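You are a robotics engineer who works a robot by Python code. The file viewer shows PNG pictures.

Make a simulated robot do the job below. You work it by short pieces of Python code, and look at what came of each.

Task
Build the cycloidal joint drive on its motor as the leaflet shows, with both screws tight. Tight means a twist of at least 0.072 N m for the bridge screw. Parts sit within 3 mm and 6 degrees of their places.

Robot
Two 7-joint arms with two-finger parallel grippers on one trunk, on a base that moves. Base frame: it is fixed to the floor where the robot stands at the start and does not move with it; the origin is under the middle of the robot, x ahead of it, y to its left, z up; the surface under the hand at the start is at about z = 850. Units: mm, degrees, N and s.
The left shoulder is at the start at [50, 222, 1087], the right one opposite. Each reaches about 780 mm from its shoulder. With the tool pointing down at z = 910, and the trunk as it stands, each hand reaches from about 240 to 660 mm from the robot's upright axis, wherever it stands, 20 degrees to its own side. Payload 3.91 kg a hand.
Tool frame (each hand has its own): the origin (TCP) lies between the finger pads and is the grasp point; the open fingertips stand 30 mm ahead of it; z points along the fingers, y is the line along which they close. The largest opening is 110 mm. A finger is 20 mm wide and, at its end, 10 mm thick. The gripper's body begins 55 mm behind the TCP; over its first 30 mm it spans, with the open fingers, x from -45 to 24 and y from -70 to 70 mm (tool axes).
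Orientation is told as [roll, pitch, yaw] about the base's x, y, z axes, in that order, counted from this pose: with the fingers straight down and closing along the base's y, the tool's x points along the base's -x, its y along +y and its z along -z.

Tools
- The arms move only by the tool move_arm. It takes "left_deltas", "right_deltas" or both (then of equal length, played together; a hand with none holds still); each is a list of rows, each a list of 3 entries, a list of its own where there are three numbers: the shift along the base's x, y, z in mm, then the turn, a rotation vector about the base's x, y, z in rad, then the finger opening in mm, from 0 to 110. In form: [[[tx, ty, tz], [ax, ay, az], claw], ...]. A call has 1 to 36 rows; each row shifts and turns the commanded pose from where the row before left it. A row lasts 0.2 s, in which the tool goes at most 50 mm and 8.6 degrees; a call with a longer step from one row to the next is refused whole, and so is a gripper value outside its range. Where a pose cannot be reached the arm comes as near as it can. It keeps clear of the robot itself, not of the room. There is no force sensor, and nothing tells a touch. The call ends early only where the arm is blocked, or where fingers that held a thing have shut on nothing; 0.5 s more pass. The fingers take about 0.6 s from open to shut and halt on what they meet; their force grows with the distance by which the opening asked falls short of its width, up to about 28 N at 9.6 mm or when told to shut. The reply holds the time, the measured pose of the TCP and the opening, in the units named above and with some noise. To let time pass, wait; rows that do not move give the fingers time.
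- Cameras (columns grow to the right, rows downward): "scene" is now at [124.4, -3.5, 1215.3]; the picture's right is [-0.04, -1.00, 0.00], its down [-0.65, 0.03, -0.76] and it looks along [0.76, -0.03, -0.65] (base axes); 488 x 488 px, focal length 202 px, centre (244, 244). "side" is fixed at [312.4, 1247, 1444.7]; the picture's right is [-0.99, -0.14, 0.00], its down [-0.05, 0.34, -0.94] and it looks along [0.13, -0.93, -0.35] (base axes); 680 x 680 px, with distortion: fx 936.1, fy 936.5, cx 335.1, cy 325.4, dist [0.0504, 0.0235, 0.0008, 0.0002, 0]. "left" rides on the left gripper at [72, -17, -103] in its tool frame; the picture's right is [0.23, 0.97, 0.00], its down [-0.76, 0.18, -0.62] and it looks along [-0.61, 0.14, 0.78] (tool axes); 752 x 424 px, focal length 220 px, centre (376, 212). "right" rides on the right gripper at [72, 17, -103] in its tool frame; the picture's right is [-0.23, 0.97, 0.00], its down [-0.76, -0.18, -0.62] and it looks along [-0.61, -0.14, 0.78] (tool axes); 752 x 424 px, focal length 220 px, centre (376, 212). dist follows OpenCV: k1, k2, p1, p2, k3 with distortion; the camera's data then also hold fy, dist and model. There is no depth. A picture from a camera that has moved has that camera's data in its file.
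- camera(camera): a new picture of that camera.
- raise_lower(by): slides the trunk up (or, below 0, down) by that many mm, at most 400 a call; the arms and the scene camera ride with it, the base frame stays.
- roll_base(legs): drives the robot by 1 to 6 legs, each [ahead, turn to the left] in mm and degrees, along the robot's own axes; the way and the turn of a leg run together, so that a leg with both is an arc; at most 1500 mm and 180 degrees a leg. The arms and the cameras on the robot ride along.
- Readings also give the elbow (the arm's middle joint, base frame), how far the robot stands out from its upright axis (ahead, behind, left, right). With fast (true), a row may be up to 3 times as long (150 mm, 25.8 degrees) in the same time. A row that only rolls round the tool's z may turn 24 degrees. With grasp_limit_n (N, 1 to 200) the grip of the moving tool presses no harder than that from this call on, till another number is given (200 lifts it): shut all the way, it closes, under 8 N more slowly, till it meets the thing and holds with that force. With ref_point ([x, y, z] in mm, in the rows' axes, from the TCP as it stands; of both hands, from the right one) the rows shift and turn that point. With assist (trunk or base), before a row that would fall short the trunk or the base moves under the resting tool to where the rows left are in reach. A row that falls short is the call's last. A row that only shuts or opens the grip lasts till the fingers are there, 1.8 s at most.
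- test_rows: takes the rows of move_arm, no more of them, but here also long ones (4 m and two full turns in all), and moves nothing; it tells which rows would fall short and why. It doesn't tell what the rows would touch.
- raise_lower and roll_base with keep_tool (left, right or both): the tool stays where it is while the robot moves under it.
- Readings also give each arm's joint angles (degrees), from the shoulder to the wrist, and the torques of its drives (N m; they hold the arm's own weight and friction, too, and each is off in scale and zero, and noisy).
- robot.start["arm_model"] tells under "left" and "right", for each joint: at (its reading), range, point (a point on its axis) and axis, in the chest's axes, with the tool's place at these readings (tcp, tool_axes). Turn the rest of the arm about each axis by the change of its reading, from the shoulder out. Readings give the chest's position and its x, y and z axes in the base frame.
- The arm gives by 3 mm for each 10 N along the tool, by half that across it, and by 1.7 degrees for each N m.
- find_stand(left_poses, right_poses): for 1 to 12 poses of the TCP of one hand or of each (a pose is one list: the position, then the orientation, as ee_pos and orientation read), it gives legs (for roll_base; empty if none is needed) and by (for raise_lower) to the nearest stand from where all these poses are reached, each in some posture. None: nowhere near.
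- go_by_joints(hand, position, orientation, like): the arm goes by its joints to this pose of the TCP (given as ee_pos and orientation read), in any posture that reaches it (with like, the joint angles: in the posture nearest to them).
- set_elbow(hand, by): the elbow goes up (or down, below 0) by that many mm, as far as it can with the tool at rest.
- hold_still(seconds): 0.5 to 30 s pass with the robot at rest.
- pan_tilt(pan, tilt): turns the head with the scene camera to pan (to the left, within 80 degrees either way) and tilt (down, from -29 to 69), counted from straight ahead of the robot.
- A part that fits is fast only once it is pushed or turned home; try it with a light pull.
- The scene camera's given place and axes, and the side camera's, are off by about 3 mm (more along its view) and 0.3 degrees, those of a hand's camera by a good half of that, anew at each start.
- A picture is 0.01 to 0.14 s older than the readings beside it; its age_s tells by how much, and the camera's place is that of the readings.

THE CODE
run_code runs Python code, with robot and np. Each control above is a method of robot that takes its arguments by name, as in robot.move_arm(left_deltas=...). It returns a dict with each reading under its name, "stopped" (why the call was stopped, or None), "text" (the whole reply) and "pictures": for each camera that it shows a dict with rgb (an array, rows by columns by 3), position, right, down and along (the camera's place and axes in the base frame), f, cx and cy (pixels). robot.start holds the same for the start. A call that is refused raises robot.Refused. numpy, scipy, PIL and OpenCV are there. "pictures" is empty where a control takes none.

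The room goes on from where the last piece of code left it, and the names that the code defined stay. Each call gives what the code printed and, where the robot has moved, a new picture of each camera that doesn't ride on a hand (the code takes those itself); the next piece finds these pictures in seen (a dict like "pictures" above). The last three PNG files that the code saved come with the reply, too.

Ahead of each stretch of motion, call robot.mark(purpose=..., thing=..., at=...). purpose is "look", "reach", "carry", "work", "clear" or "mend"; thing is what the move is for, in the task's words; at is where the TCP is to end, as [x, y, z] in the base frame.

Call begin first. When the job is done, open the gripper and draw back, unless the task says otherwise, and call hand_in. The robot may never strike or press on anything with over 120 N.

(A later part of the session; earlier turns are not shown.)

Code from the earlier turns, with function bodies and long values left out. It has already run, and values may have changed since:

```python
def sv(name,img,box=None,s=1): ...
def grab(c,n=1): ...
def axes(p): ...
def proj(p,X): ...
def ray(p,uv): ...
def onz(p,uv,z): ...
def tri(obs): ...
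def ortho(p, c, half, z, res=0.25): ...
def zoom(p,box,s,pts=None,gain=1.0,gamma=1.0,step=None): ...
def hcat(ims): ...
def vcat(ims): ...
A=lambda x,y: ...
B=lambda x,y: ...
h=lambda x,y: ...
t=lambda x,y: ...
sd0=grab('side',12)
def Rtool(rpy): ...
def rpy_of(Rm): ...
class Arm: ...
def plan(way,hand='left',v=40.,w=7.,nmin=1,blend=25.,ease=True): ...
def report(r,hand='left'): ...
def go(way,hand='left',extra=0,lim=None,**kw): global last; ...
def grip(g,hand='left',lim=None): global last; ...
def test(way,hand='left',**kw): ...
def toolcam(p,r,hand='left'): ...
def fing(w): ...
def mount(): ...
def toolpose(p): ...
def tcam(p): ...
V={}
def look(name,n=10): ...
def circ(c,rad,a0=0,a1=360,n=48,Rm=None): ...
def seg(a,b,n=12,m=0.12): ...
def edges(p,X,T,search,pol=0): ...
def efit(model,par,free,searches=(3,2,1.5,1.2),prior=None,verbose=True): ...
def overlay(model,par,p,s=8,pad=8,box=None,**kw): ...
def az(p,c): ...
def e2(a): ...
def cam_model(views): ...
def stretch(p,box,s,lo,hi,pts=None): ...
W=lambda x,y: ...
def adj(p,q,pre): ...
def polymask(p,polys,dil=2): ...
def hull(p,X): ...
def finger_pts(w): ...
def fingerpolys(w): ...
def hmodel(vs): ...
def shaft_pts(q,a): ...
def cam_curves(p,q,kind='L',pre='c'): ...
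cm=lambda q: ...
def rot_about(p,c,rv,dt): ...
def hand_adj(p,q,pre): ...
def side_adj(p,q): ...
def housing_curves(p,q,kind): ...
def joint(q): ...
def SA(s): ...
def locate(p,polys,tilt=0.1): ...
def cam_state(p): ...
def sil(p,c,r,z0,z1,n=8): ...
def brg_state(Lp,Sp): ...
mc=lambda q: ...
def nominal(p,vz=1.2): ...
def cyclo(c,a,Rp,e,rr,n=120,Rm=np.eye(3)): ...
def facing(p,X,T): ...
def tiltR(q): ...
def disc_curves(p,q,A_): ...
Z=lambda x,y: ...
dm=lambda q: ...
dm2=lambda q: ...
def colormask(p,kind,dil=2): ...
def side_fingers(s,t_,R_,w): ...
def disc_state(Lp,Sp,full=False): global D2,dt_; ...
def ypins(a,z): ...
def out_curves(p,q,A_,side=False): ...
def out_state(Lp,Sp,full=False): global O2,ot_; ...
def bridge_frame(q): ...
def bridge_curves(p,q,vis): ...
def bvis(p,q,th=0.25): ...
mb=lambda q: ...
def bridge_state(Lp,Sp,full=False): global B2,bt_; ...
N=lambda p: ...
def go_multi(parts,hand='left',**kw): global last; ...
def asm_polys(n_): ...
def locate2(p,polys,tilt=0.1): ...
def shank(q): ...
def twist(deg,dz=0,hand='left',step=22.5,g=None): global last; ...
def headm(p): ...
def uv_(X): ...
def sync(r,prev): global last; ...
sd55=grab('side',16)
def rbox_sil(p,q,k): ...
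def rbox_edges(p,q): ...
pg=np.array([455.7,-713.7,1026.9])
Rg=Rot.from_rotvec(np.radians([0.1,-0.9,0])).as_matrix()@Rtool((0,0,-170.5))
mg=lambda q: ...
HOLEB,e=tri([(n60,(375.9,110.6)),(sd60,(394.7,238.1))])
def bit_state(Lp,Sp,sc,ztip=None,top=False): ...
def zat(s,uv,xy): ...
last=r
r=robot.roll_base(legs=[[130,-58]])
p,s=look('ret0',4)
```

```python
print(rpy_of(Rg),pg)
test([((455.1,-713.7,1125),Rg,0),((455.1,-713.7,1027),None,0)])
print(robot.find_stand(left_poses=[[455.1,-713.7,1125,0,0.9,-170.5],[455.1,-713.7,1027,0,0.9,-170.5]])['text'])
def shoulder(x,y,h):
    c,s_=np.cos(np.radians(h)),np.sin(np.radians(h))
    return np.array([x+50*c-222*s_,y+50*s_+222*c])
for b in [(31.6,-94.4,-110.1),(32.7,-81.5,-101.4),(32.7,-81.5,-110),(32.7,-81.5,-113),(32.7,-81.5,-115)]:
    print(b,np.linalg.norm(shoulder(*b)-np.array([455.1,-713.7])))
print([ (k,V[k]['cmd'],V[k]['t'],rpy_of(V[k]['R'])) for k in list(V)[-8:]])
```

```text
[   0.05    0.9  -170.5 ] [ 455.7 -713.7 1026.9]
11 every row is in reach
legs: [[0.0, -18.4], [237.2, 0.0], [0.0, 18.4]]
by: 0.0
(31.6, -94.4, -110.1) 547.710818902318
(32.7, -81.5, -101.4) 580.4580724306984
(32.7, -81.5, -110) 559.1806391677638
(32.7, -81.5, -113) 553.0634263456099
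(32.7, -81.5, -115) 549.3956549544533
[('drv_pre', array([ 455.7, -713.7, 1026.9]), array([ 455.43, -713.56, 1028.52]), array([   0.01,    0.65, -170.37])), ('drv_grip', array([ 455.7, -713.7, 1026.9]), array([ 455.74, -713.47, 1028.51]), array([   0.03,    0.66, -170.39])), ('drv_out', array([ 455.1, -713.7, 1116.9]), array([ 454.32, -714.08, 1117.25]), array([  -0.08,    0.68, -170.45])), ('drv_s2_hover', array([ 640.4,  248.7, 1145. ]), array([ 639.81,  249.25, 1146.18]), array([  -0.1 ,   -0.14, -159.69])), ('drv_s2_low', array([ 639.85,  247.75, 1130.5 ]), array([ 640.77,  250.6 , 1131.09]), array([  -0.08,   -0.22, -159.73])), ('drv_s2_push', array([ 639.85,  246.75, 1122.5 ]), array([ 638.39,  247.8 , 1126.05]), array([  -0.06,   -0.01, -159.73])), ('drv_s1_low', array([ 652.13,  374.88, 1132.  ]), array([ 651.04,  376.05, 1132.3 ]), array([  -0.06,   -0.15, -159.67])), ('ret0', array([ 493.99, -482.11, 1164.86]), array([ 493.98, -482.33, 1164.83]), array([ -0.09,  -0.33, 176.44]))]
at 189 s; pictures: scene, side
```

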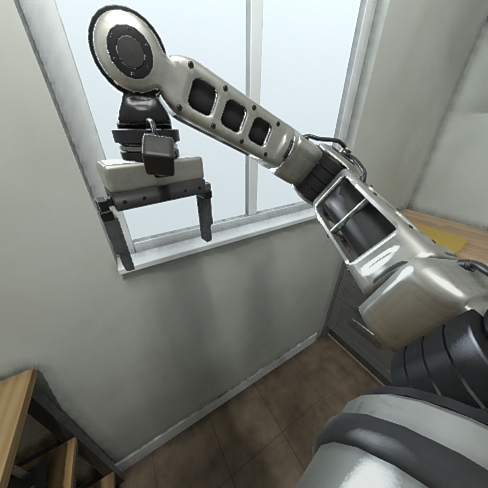

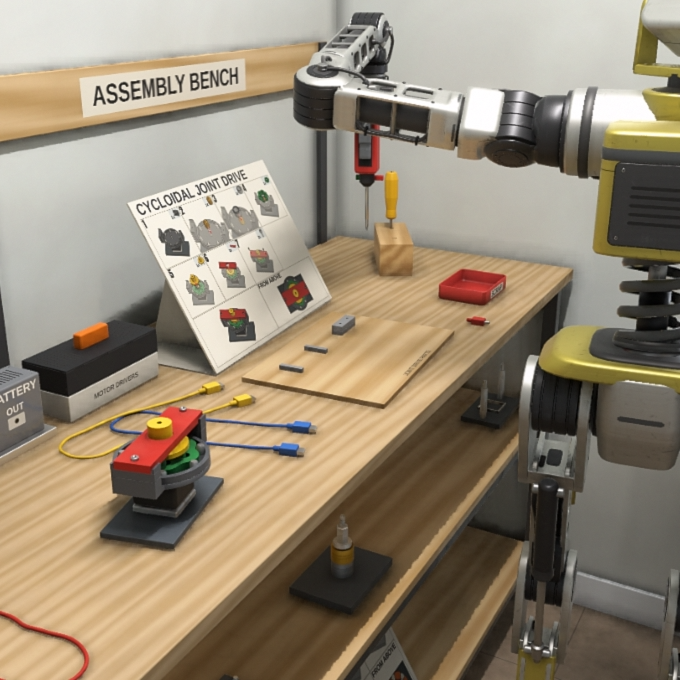

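```python
d=np.array([455.1,-713.7])-shoulder(32.7,-81.5,-101.4);d/=np.linalg.norm(d)
for m in (0,5,10,20,30):
    x,y=np.array([455.1,-713.7])+m*d
    print(m,end=' ');test([((x,y,1120),Rg,0),((x,y,1027),None,0),((x,y,1140),None,0)],blend=1,v=25)
```

```text
0 20 every row is in reach
5 20 left hand would fall short: row 11, 19 (row 11: the arm is stretched; short by 4.0 mm and 0.0 degrees; no clear posture reaches the last pose from here; it does with the base 100.0 mm ahead and 0.0 to the left; it does with the tool turned by [-15.0, -2.0, 0.0] degrees about the base axes; with assist the robot looks for a place from which the rows are in reach)
10 21 left hand would fall short: row 12, 20 (row 12: the arm is stretched; short by 19.0 mm and 0.0 degrees; no clear posture reaches the last pose from here; it does with the base 100.0 mm ahead and 0.0 to the left; it does with the tool turned by [-17.0, -24.0, 0.0] degrees about the base axes; with assist the robot looks for a place from which the rows are in reach)
20 21 left hand would fall short: row 11, 12, 20 (row 11: the arm is stretched; short by 10.0 mm and 0.0 degrees; no clear posture reaches the last pose from here; it does with the base 100.0 mm ahead and 0.0 to the left; it does with the tool turned by [-17.0, -24.0, 0.0] degrees about the base axes; with assist the robot looks for a place from which the rows are in reach)
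30 21 left hand would fall short: row 11, 12, 20 (row 11: the arm is stretched; short by 17.0 mm and 1.0 degrees; no clear posture reaches the last pose from here; it does with the base 100.0 mm ahead and 0.0 to the left; it does with the tool turned by [-17.0, -24.0, 0.0] degrees about the base axes; with assist the robot looks for a place from which the rows are in reach)
at 189 s; pictures: scene, side
```

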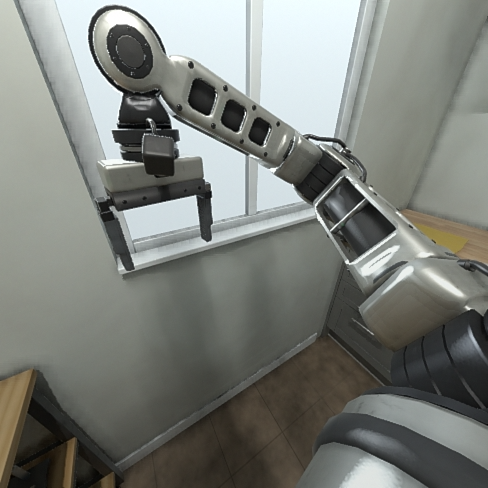

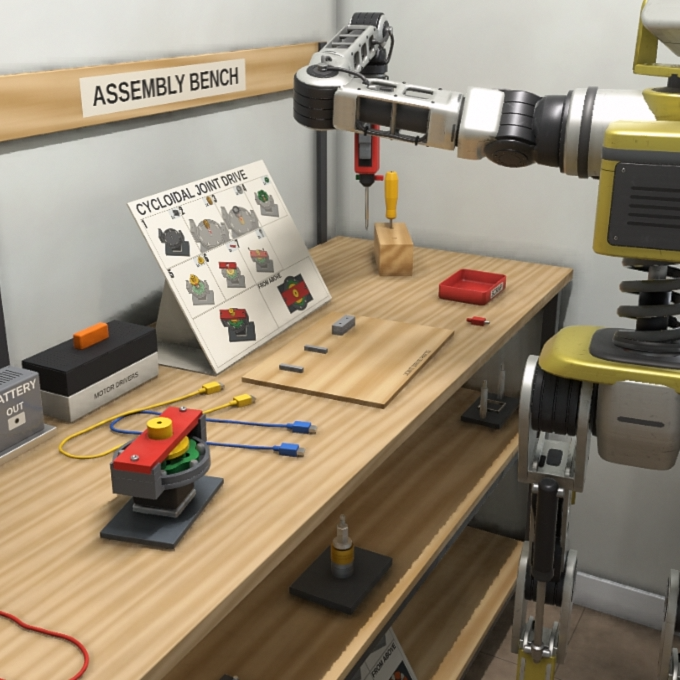

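```python
r=robot.roll_base(legs=[[0,-10]])
if r['stopped']: print(r['text'])
sync(r,last)
if not r['stopped']:
    r=go_multi([([((455.1,-713.7,1128),Rg,0),((455.1,-713.7,1102),None,0)],dict(v=35,blend=15))])
    if r is not None:
        p,s=look('ret1',6)
        sv('a.png',vcat([hcat([zoom(p,(345,85,405,145),9),zoom(V['drv_out']['L'],(345,85,405,145),9)]),hcat([zoom(s,(365,200,425,260),9),zoom(V['drv_out']['S'],(365,200,425,260),9)])]))
        print(proj(p,HOLEB))
```

```text
t 191.1 stopped None | cmd [ 416.72 -556.06 1164.76] [  0.    0.  166.3] | meas [416.7, -555.9, 1164.0] [-0.2, -0.4, 166.5] w 41.8 | d [-0.02  0.16 -0.76]
   q [52.4, 100.1, -35.7, 97.4, -81.0, 106.3, 99.5] tau [5.55, 11.84, 8.43, -0.24, -0.04, -0.08, -0.01] elbow [508.0, -297.2, 1272.6] chest [35.9, -80.8, 1234.7]
   base [34.6, -81.4, -111.5] trunk [-477.0, 6.0] right [-233.3, -380.4, 1246.3]
t 193.0 stopped None | cmd [ 455.1 -713.7 1102. ] [   0.05    0.9  -170.5 ] | meas [455.1, -713.8, 1101.1] [0.0, 0.6, -170.4] w 41.8 | d [ 0.  -0.1 -0.9]
   q [75.6, 62.9, -42.6, 44.1, -121.1, 108.1, 94.4] tau [12.69, 5.92, 5.49, 3.69, -0.04, -0.04, -0.03] elbow [411.3, -439.1, 1214.8] chest [35.7, -80.8, 1234.9]
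ret1 tool by camera [ 455.61 -713.97 1102.42] [   0.06    0.58 -170.2 ] minus cmd [ 0.51 -0.27  0.42] [-0.07  0.31  0.3 ]
[375.58 116.  ]
at 193 s; pictures: scene, side, a.png
```

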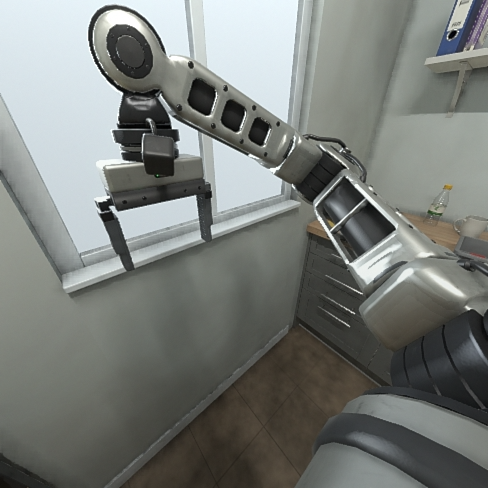

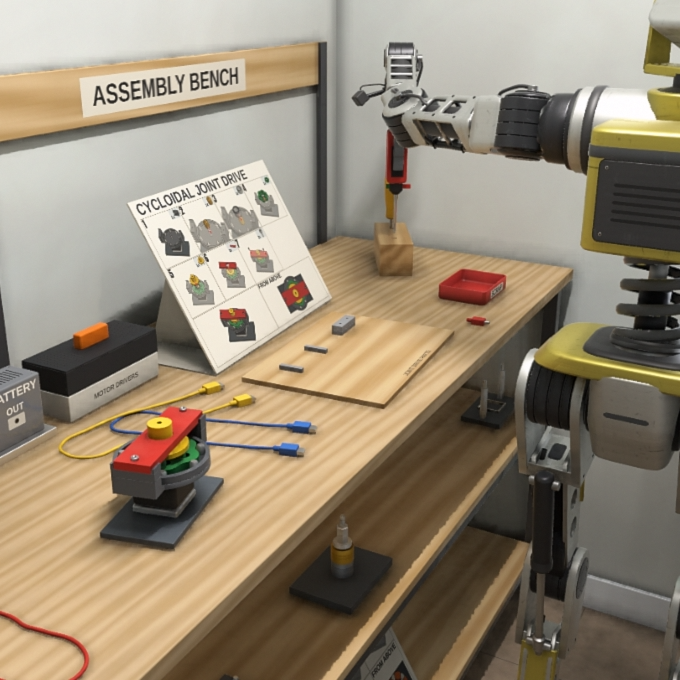

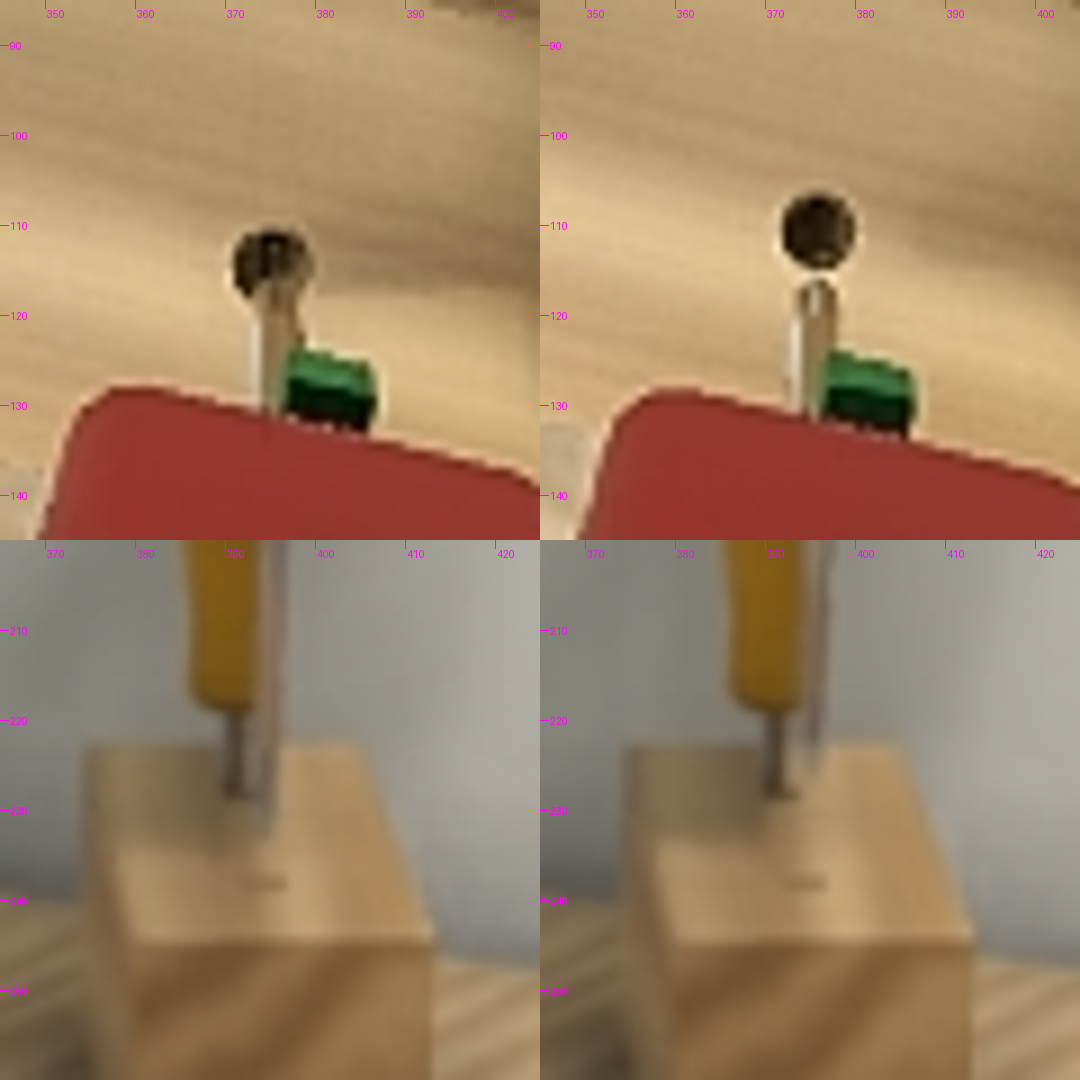

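```python
r=go_multi([([((455.2,-713.4,1080),None,0)],dict(v=8,ease=False)),([((455.2,-713.4,1036),None,0)],dict(v=15,ease=False)),([((455.2,-713.4,1028.5),None,0)],dict(v=4,ease=False))])
if r is not None:
    p,s=look('ret2',4)
    sv('a.png',vcat([hcat([zoom(p,(275,50,475,250),3),zoom(V['drv_grip']['L'],(275,50,475,250),3)]),hcat([zoom(s,(345,180,445,280),6),zoom(V['drv_grip']['S'],(345,180,445,280),6)])]))
```

```text
t 194.9 stopped None | cmd [ 455.2 -713.4 1028.5] [   0.05    0.9  -170.5 ] | meas [454.8, -713.1, 1028.7] [0.1, 0.5, -170.4] w 41.8 | d [-0.4  0.3  0.2]
   q [63.2, 64.0, -41.5, 46.0, -115.6, 98.6, 96.3] tau [11.94, 9.94, 6.15, 2.79, -0.09, -0.04, -0.07] elbow [419.5, -429.5, 1185.0] chest [35.8, -80.9, 1234.9]
ret2 tool by camera [ 455.03 -713.86 1028.03] [   0.16    0.51 -170.37] minus cmd [-0.17 -0.46 -0.47] [-0.17  0.37  0.13]
at 195 s; pictures: scene, side, a.png
```

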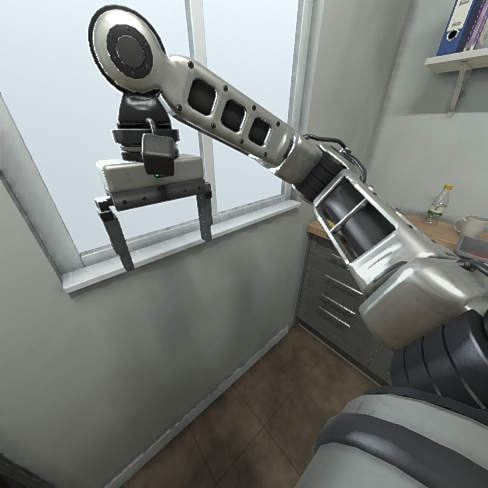

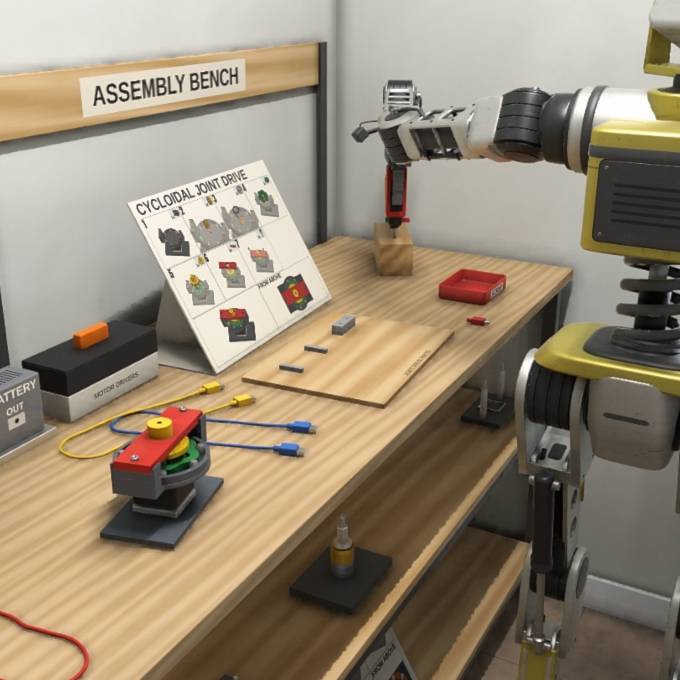

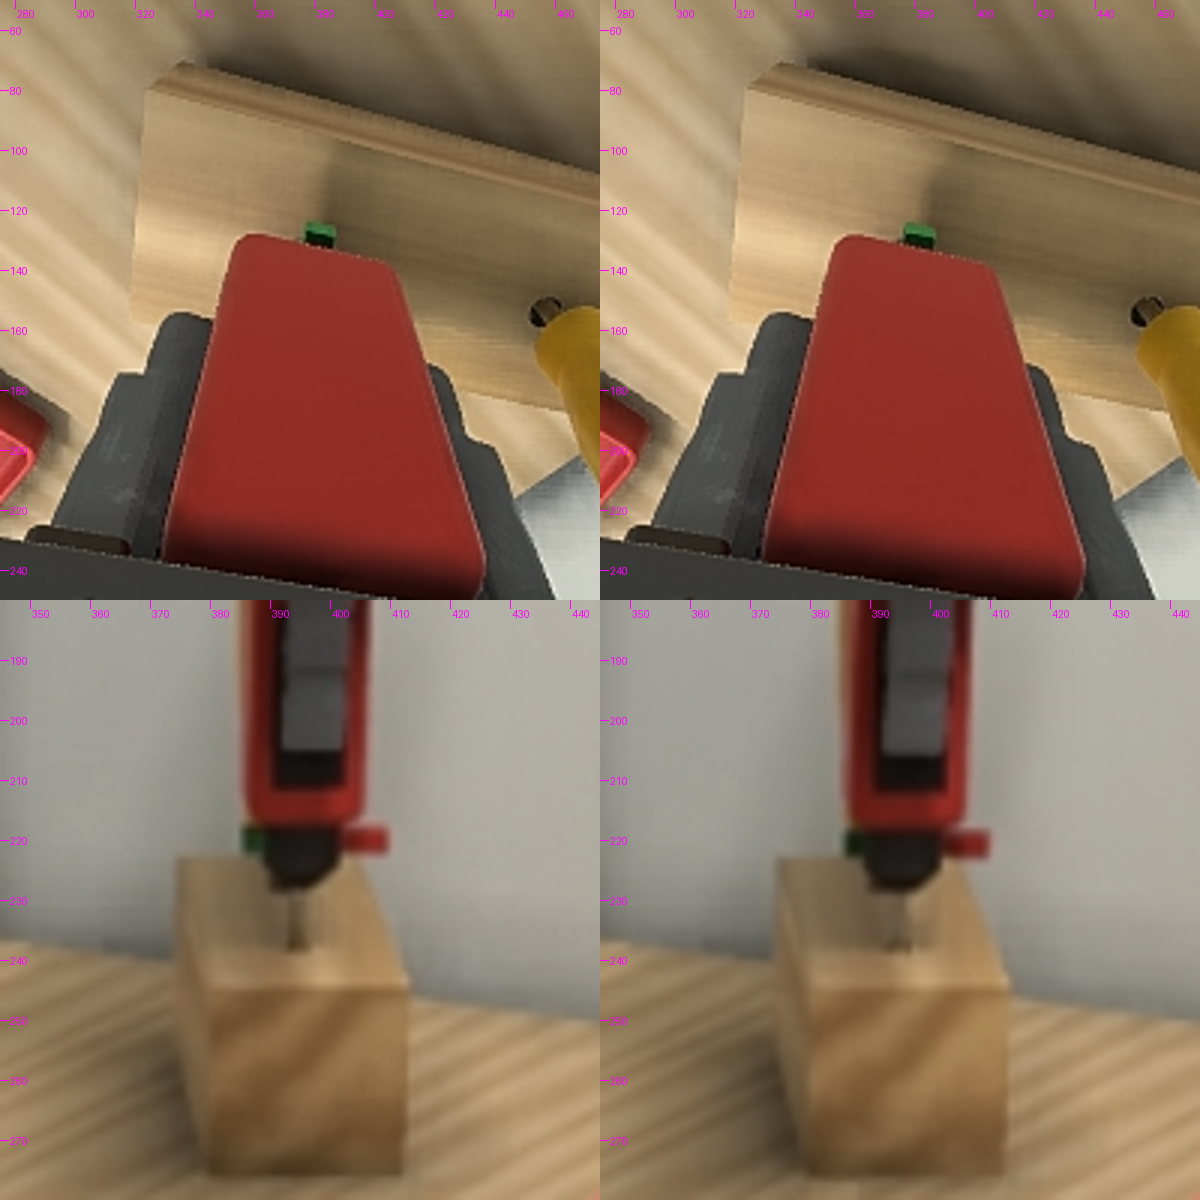

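```python
robot.mark(purpose='clear',thing='power screwdriver',at=[415,-620,1170])
grip(62)
p,s=look('ret3',4)
sv('a.png',vcat([hcat([zoom(p,(255,80,555,280),2),zoom(V['drv_pre']['L'],(255,80,555,280),2)]),hcat([zoom(s,(345,150,445,250),6),zoom(V['drv_pre']['S'],(345,150,445,250),6)])]))
```

```text
t 195.5 stopped None | cmd [ 455.2 -713.4 1028.5] [   0.05    0.9  -170.5 ] | meas [455.0, -713.1, 1028.9] [0.1, 0.5, -170.4] w 62.0 | d [-0.2  0.3  0.4]
   q [63.3, 63.9, -41.5, 45.8, -115.6, 98.5, 96.1] tau [10.63, 7.61, 5.09, 2.55, -0.13, -0.05, -0.08] elbow [418.9, -430.5, 1183.5] chest [35.6, -80.6, 1234.9]
ret3 tool by camera [ 455.2  -713.86 1028.28] [   0.18    0.48 -170.33] minus cmd [-0.   -0.46 -0.22] [-0.2   0.4   0.17]
at 196 s; pictures: scene, side, a.png
```

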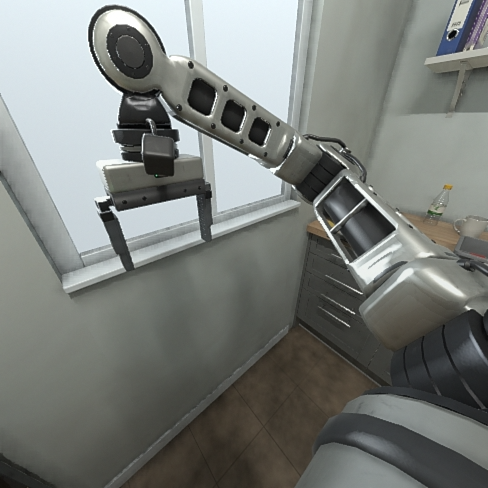

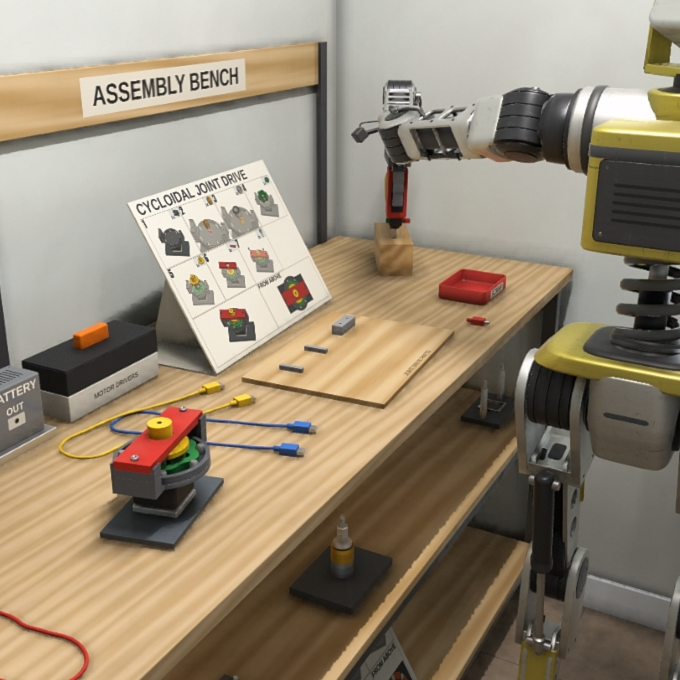

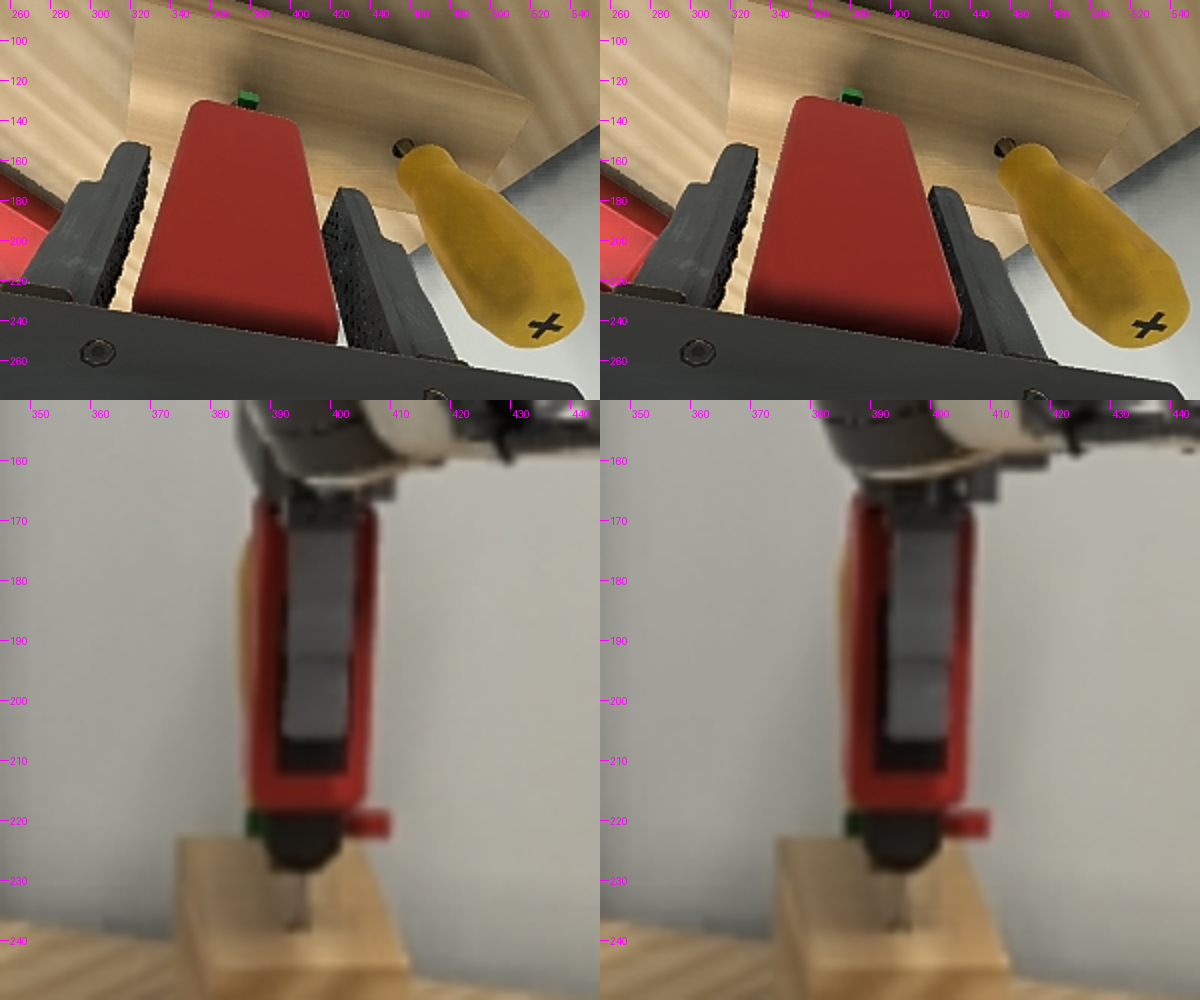

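```python
r=go_multi([([((455.2,-712.5,1145),None,62),((415,-620,1170),None,90)],dict(v=30,blend=15))])
s=grab('side',10);sdF=s
p=grab('left',4)
sv('a.png',hcat([s['rgb'],sd0['rgb']]))
sv('b.png',hcat([zoom(s,(90,390,240,560),5),zoom(s,(150,180,330,360),5)[:850]]))
sv('c.png',p['rgb'])
```

```text
t 198.0 stopped None | cmd [ 415. -620. 1170.] [   0.05    0.9  -170.5 ] | meas [414.9, -619.4, 1170.1] [-0.2, 0.7, -170.2] w 88.2 | d [-0.1  0.6  0.1]
   q [81.7, 82.8, -56.3, 81.4, -95.8, 115.4, 118.0] tau [7.85, 2.26, 6.84, 0.69, -0.03, 0.02, -0.14] elbow [474.2, -367.3, 1240.3] chest [35.4, -82.3, 1237.2]
Traceback (most recent call last):
  File "code83", line 5, in <module>
    sv('b.png',hcat([zoom(s,(90,390,240,560),5),zoom(s,(150,180,330,360),5)[:850]]))
                                                ~~~~~~~~~~~~~~~~~~~~~~~~~~~^^^^^^
TypeError: 'Image' object is not subscriptable
at 198 s; pictures: scene, side, a.png
```

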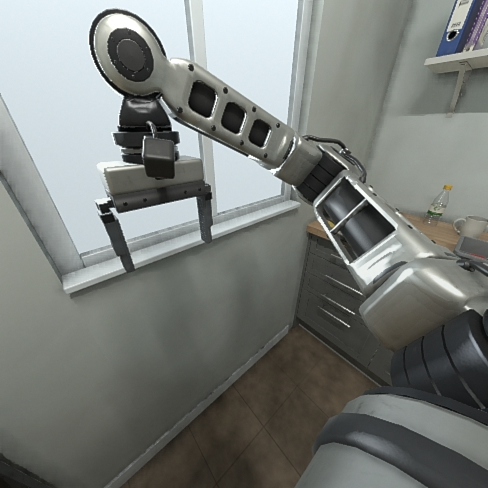

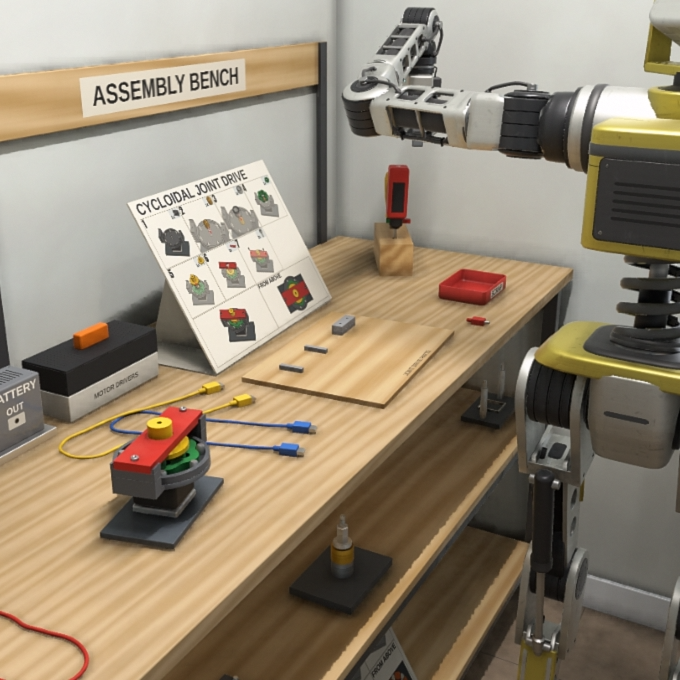

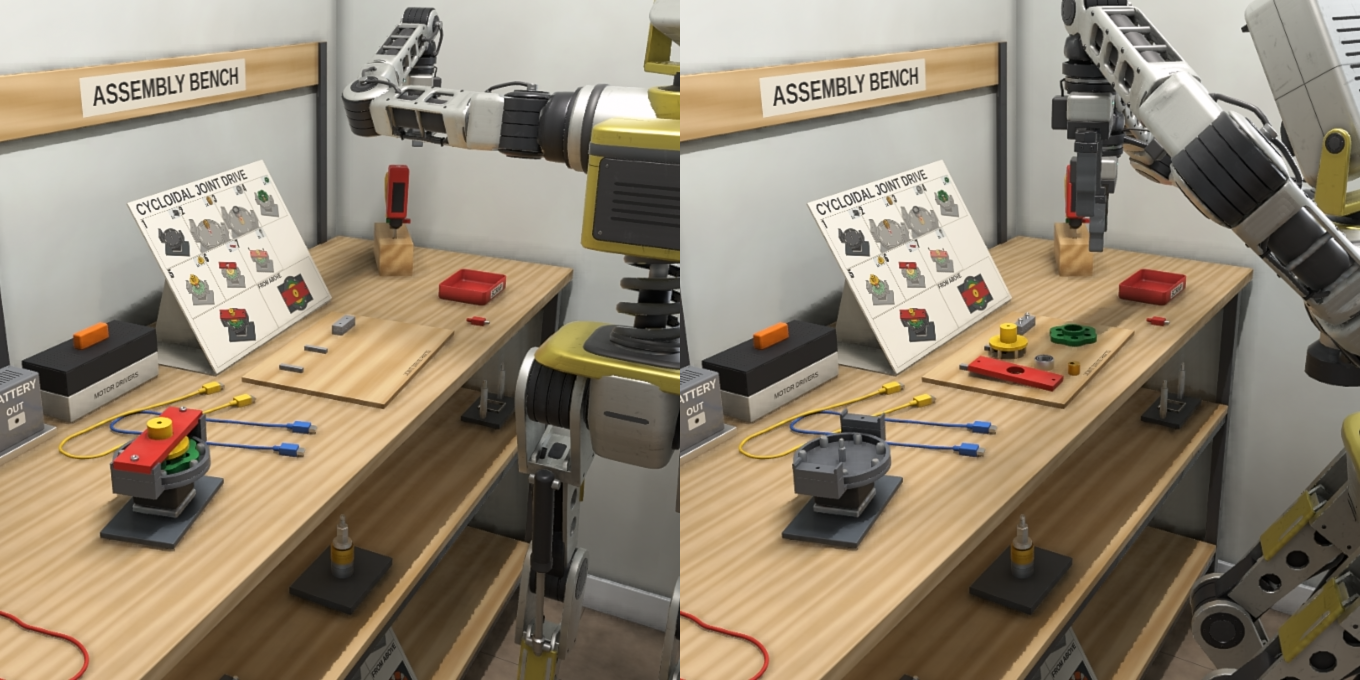

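```python
sv('b.png',hcat([zoom(s,(90,390,240,560),5),zoom(s,(150,180,330,350),5)]))
sv('c.png',p['rgb'])
```

```text
at 198 s; pictures: b.png, c.png
```

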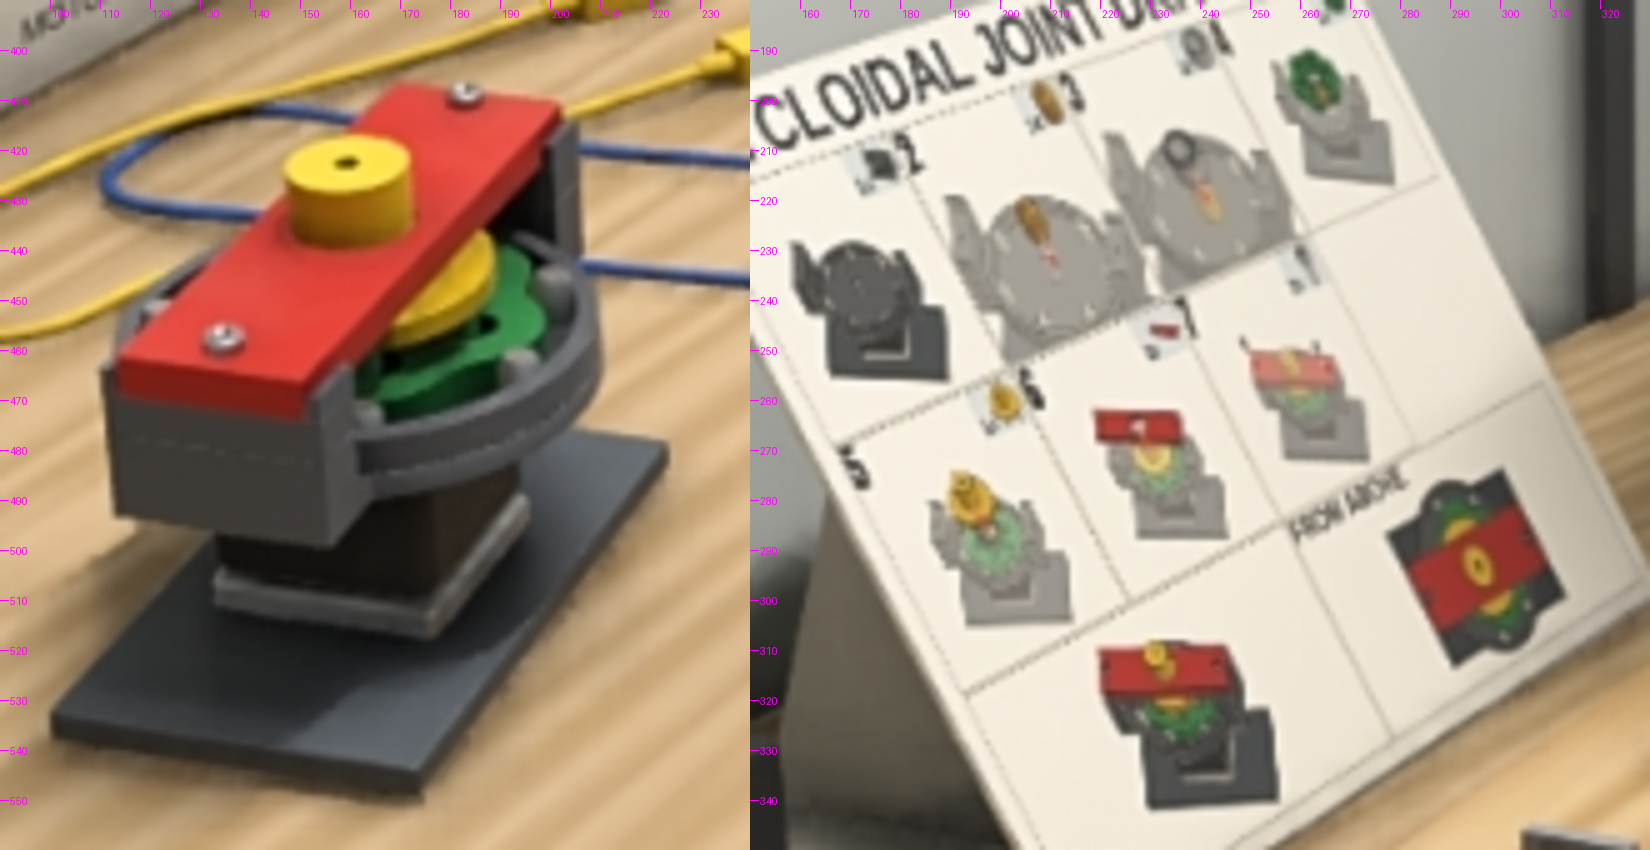

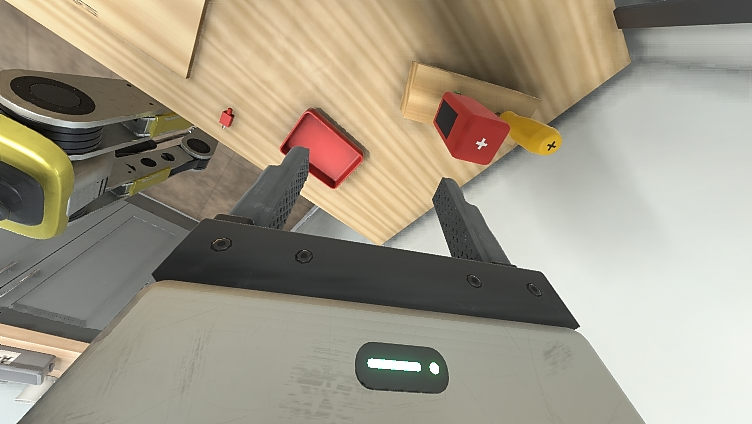

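Request:
hand_in()

```text
Handed in.
```

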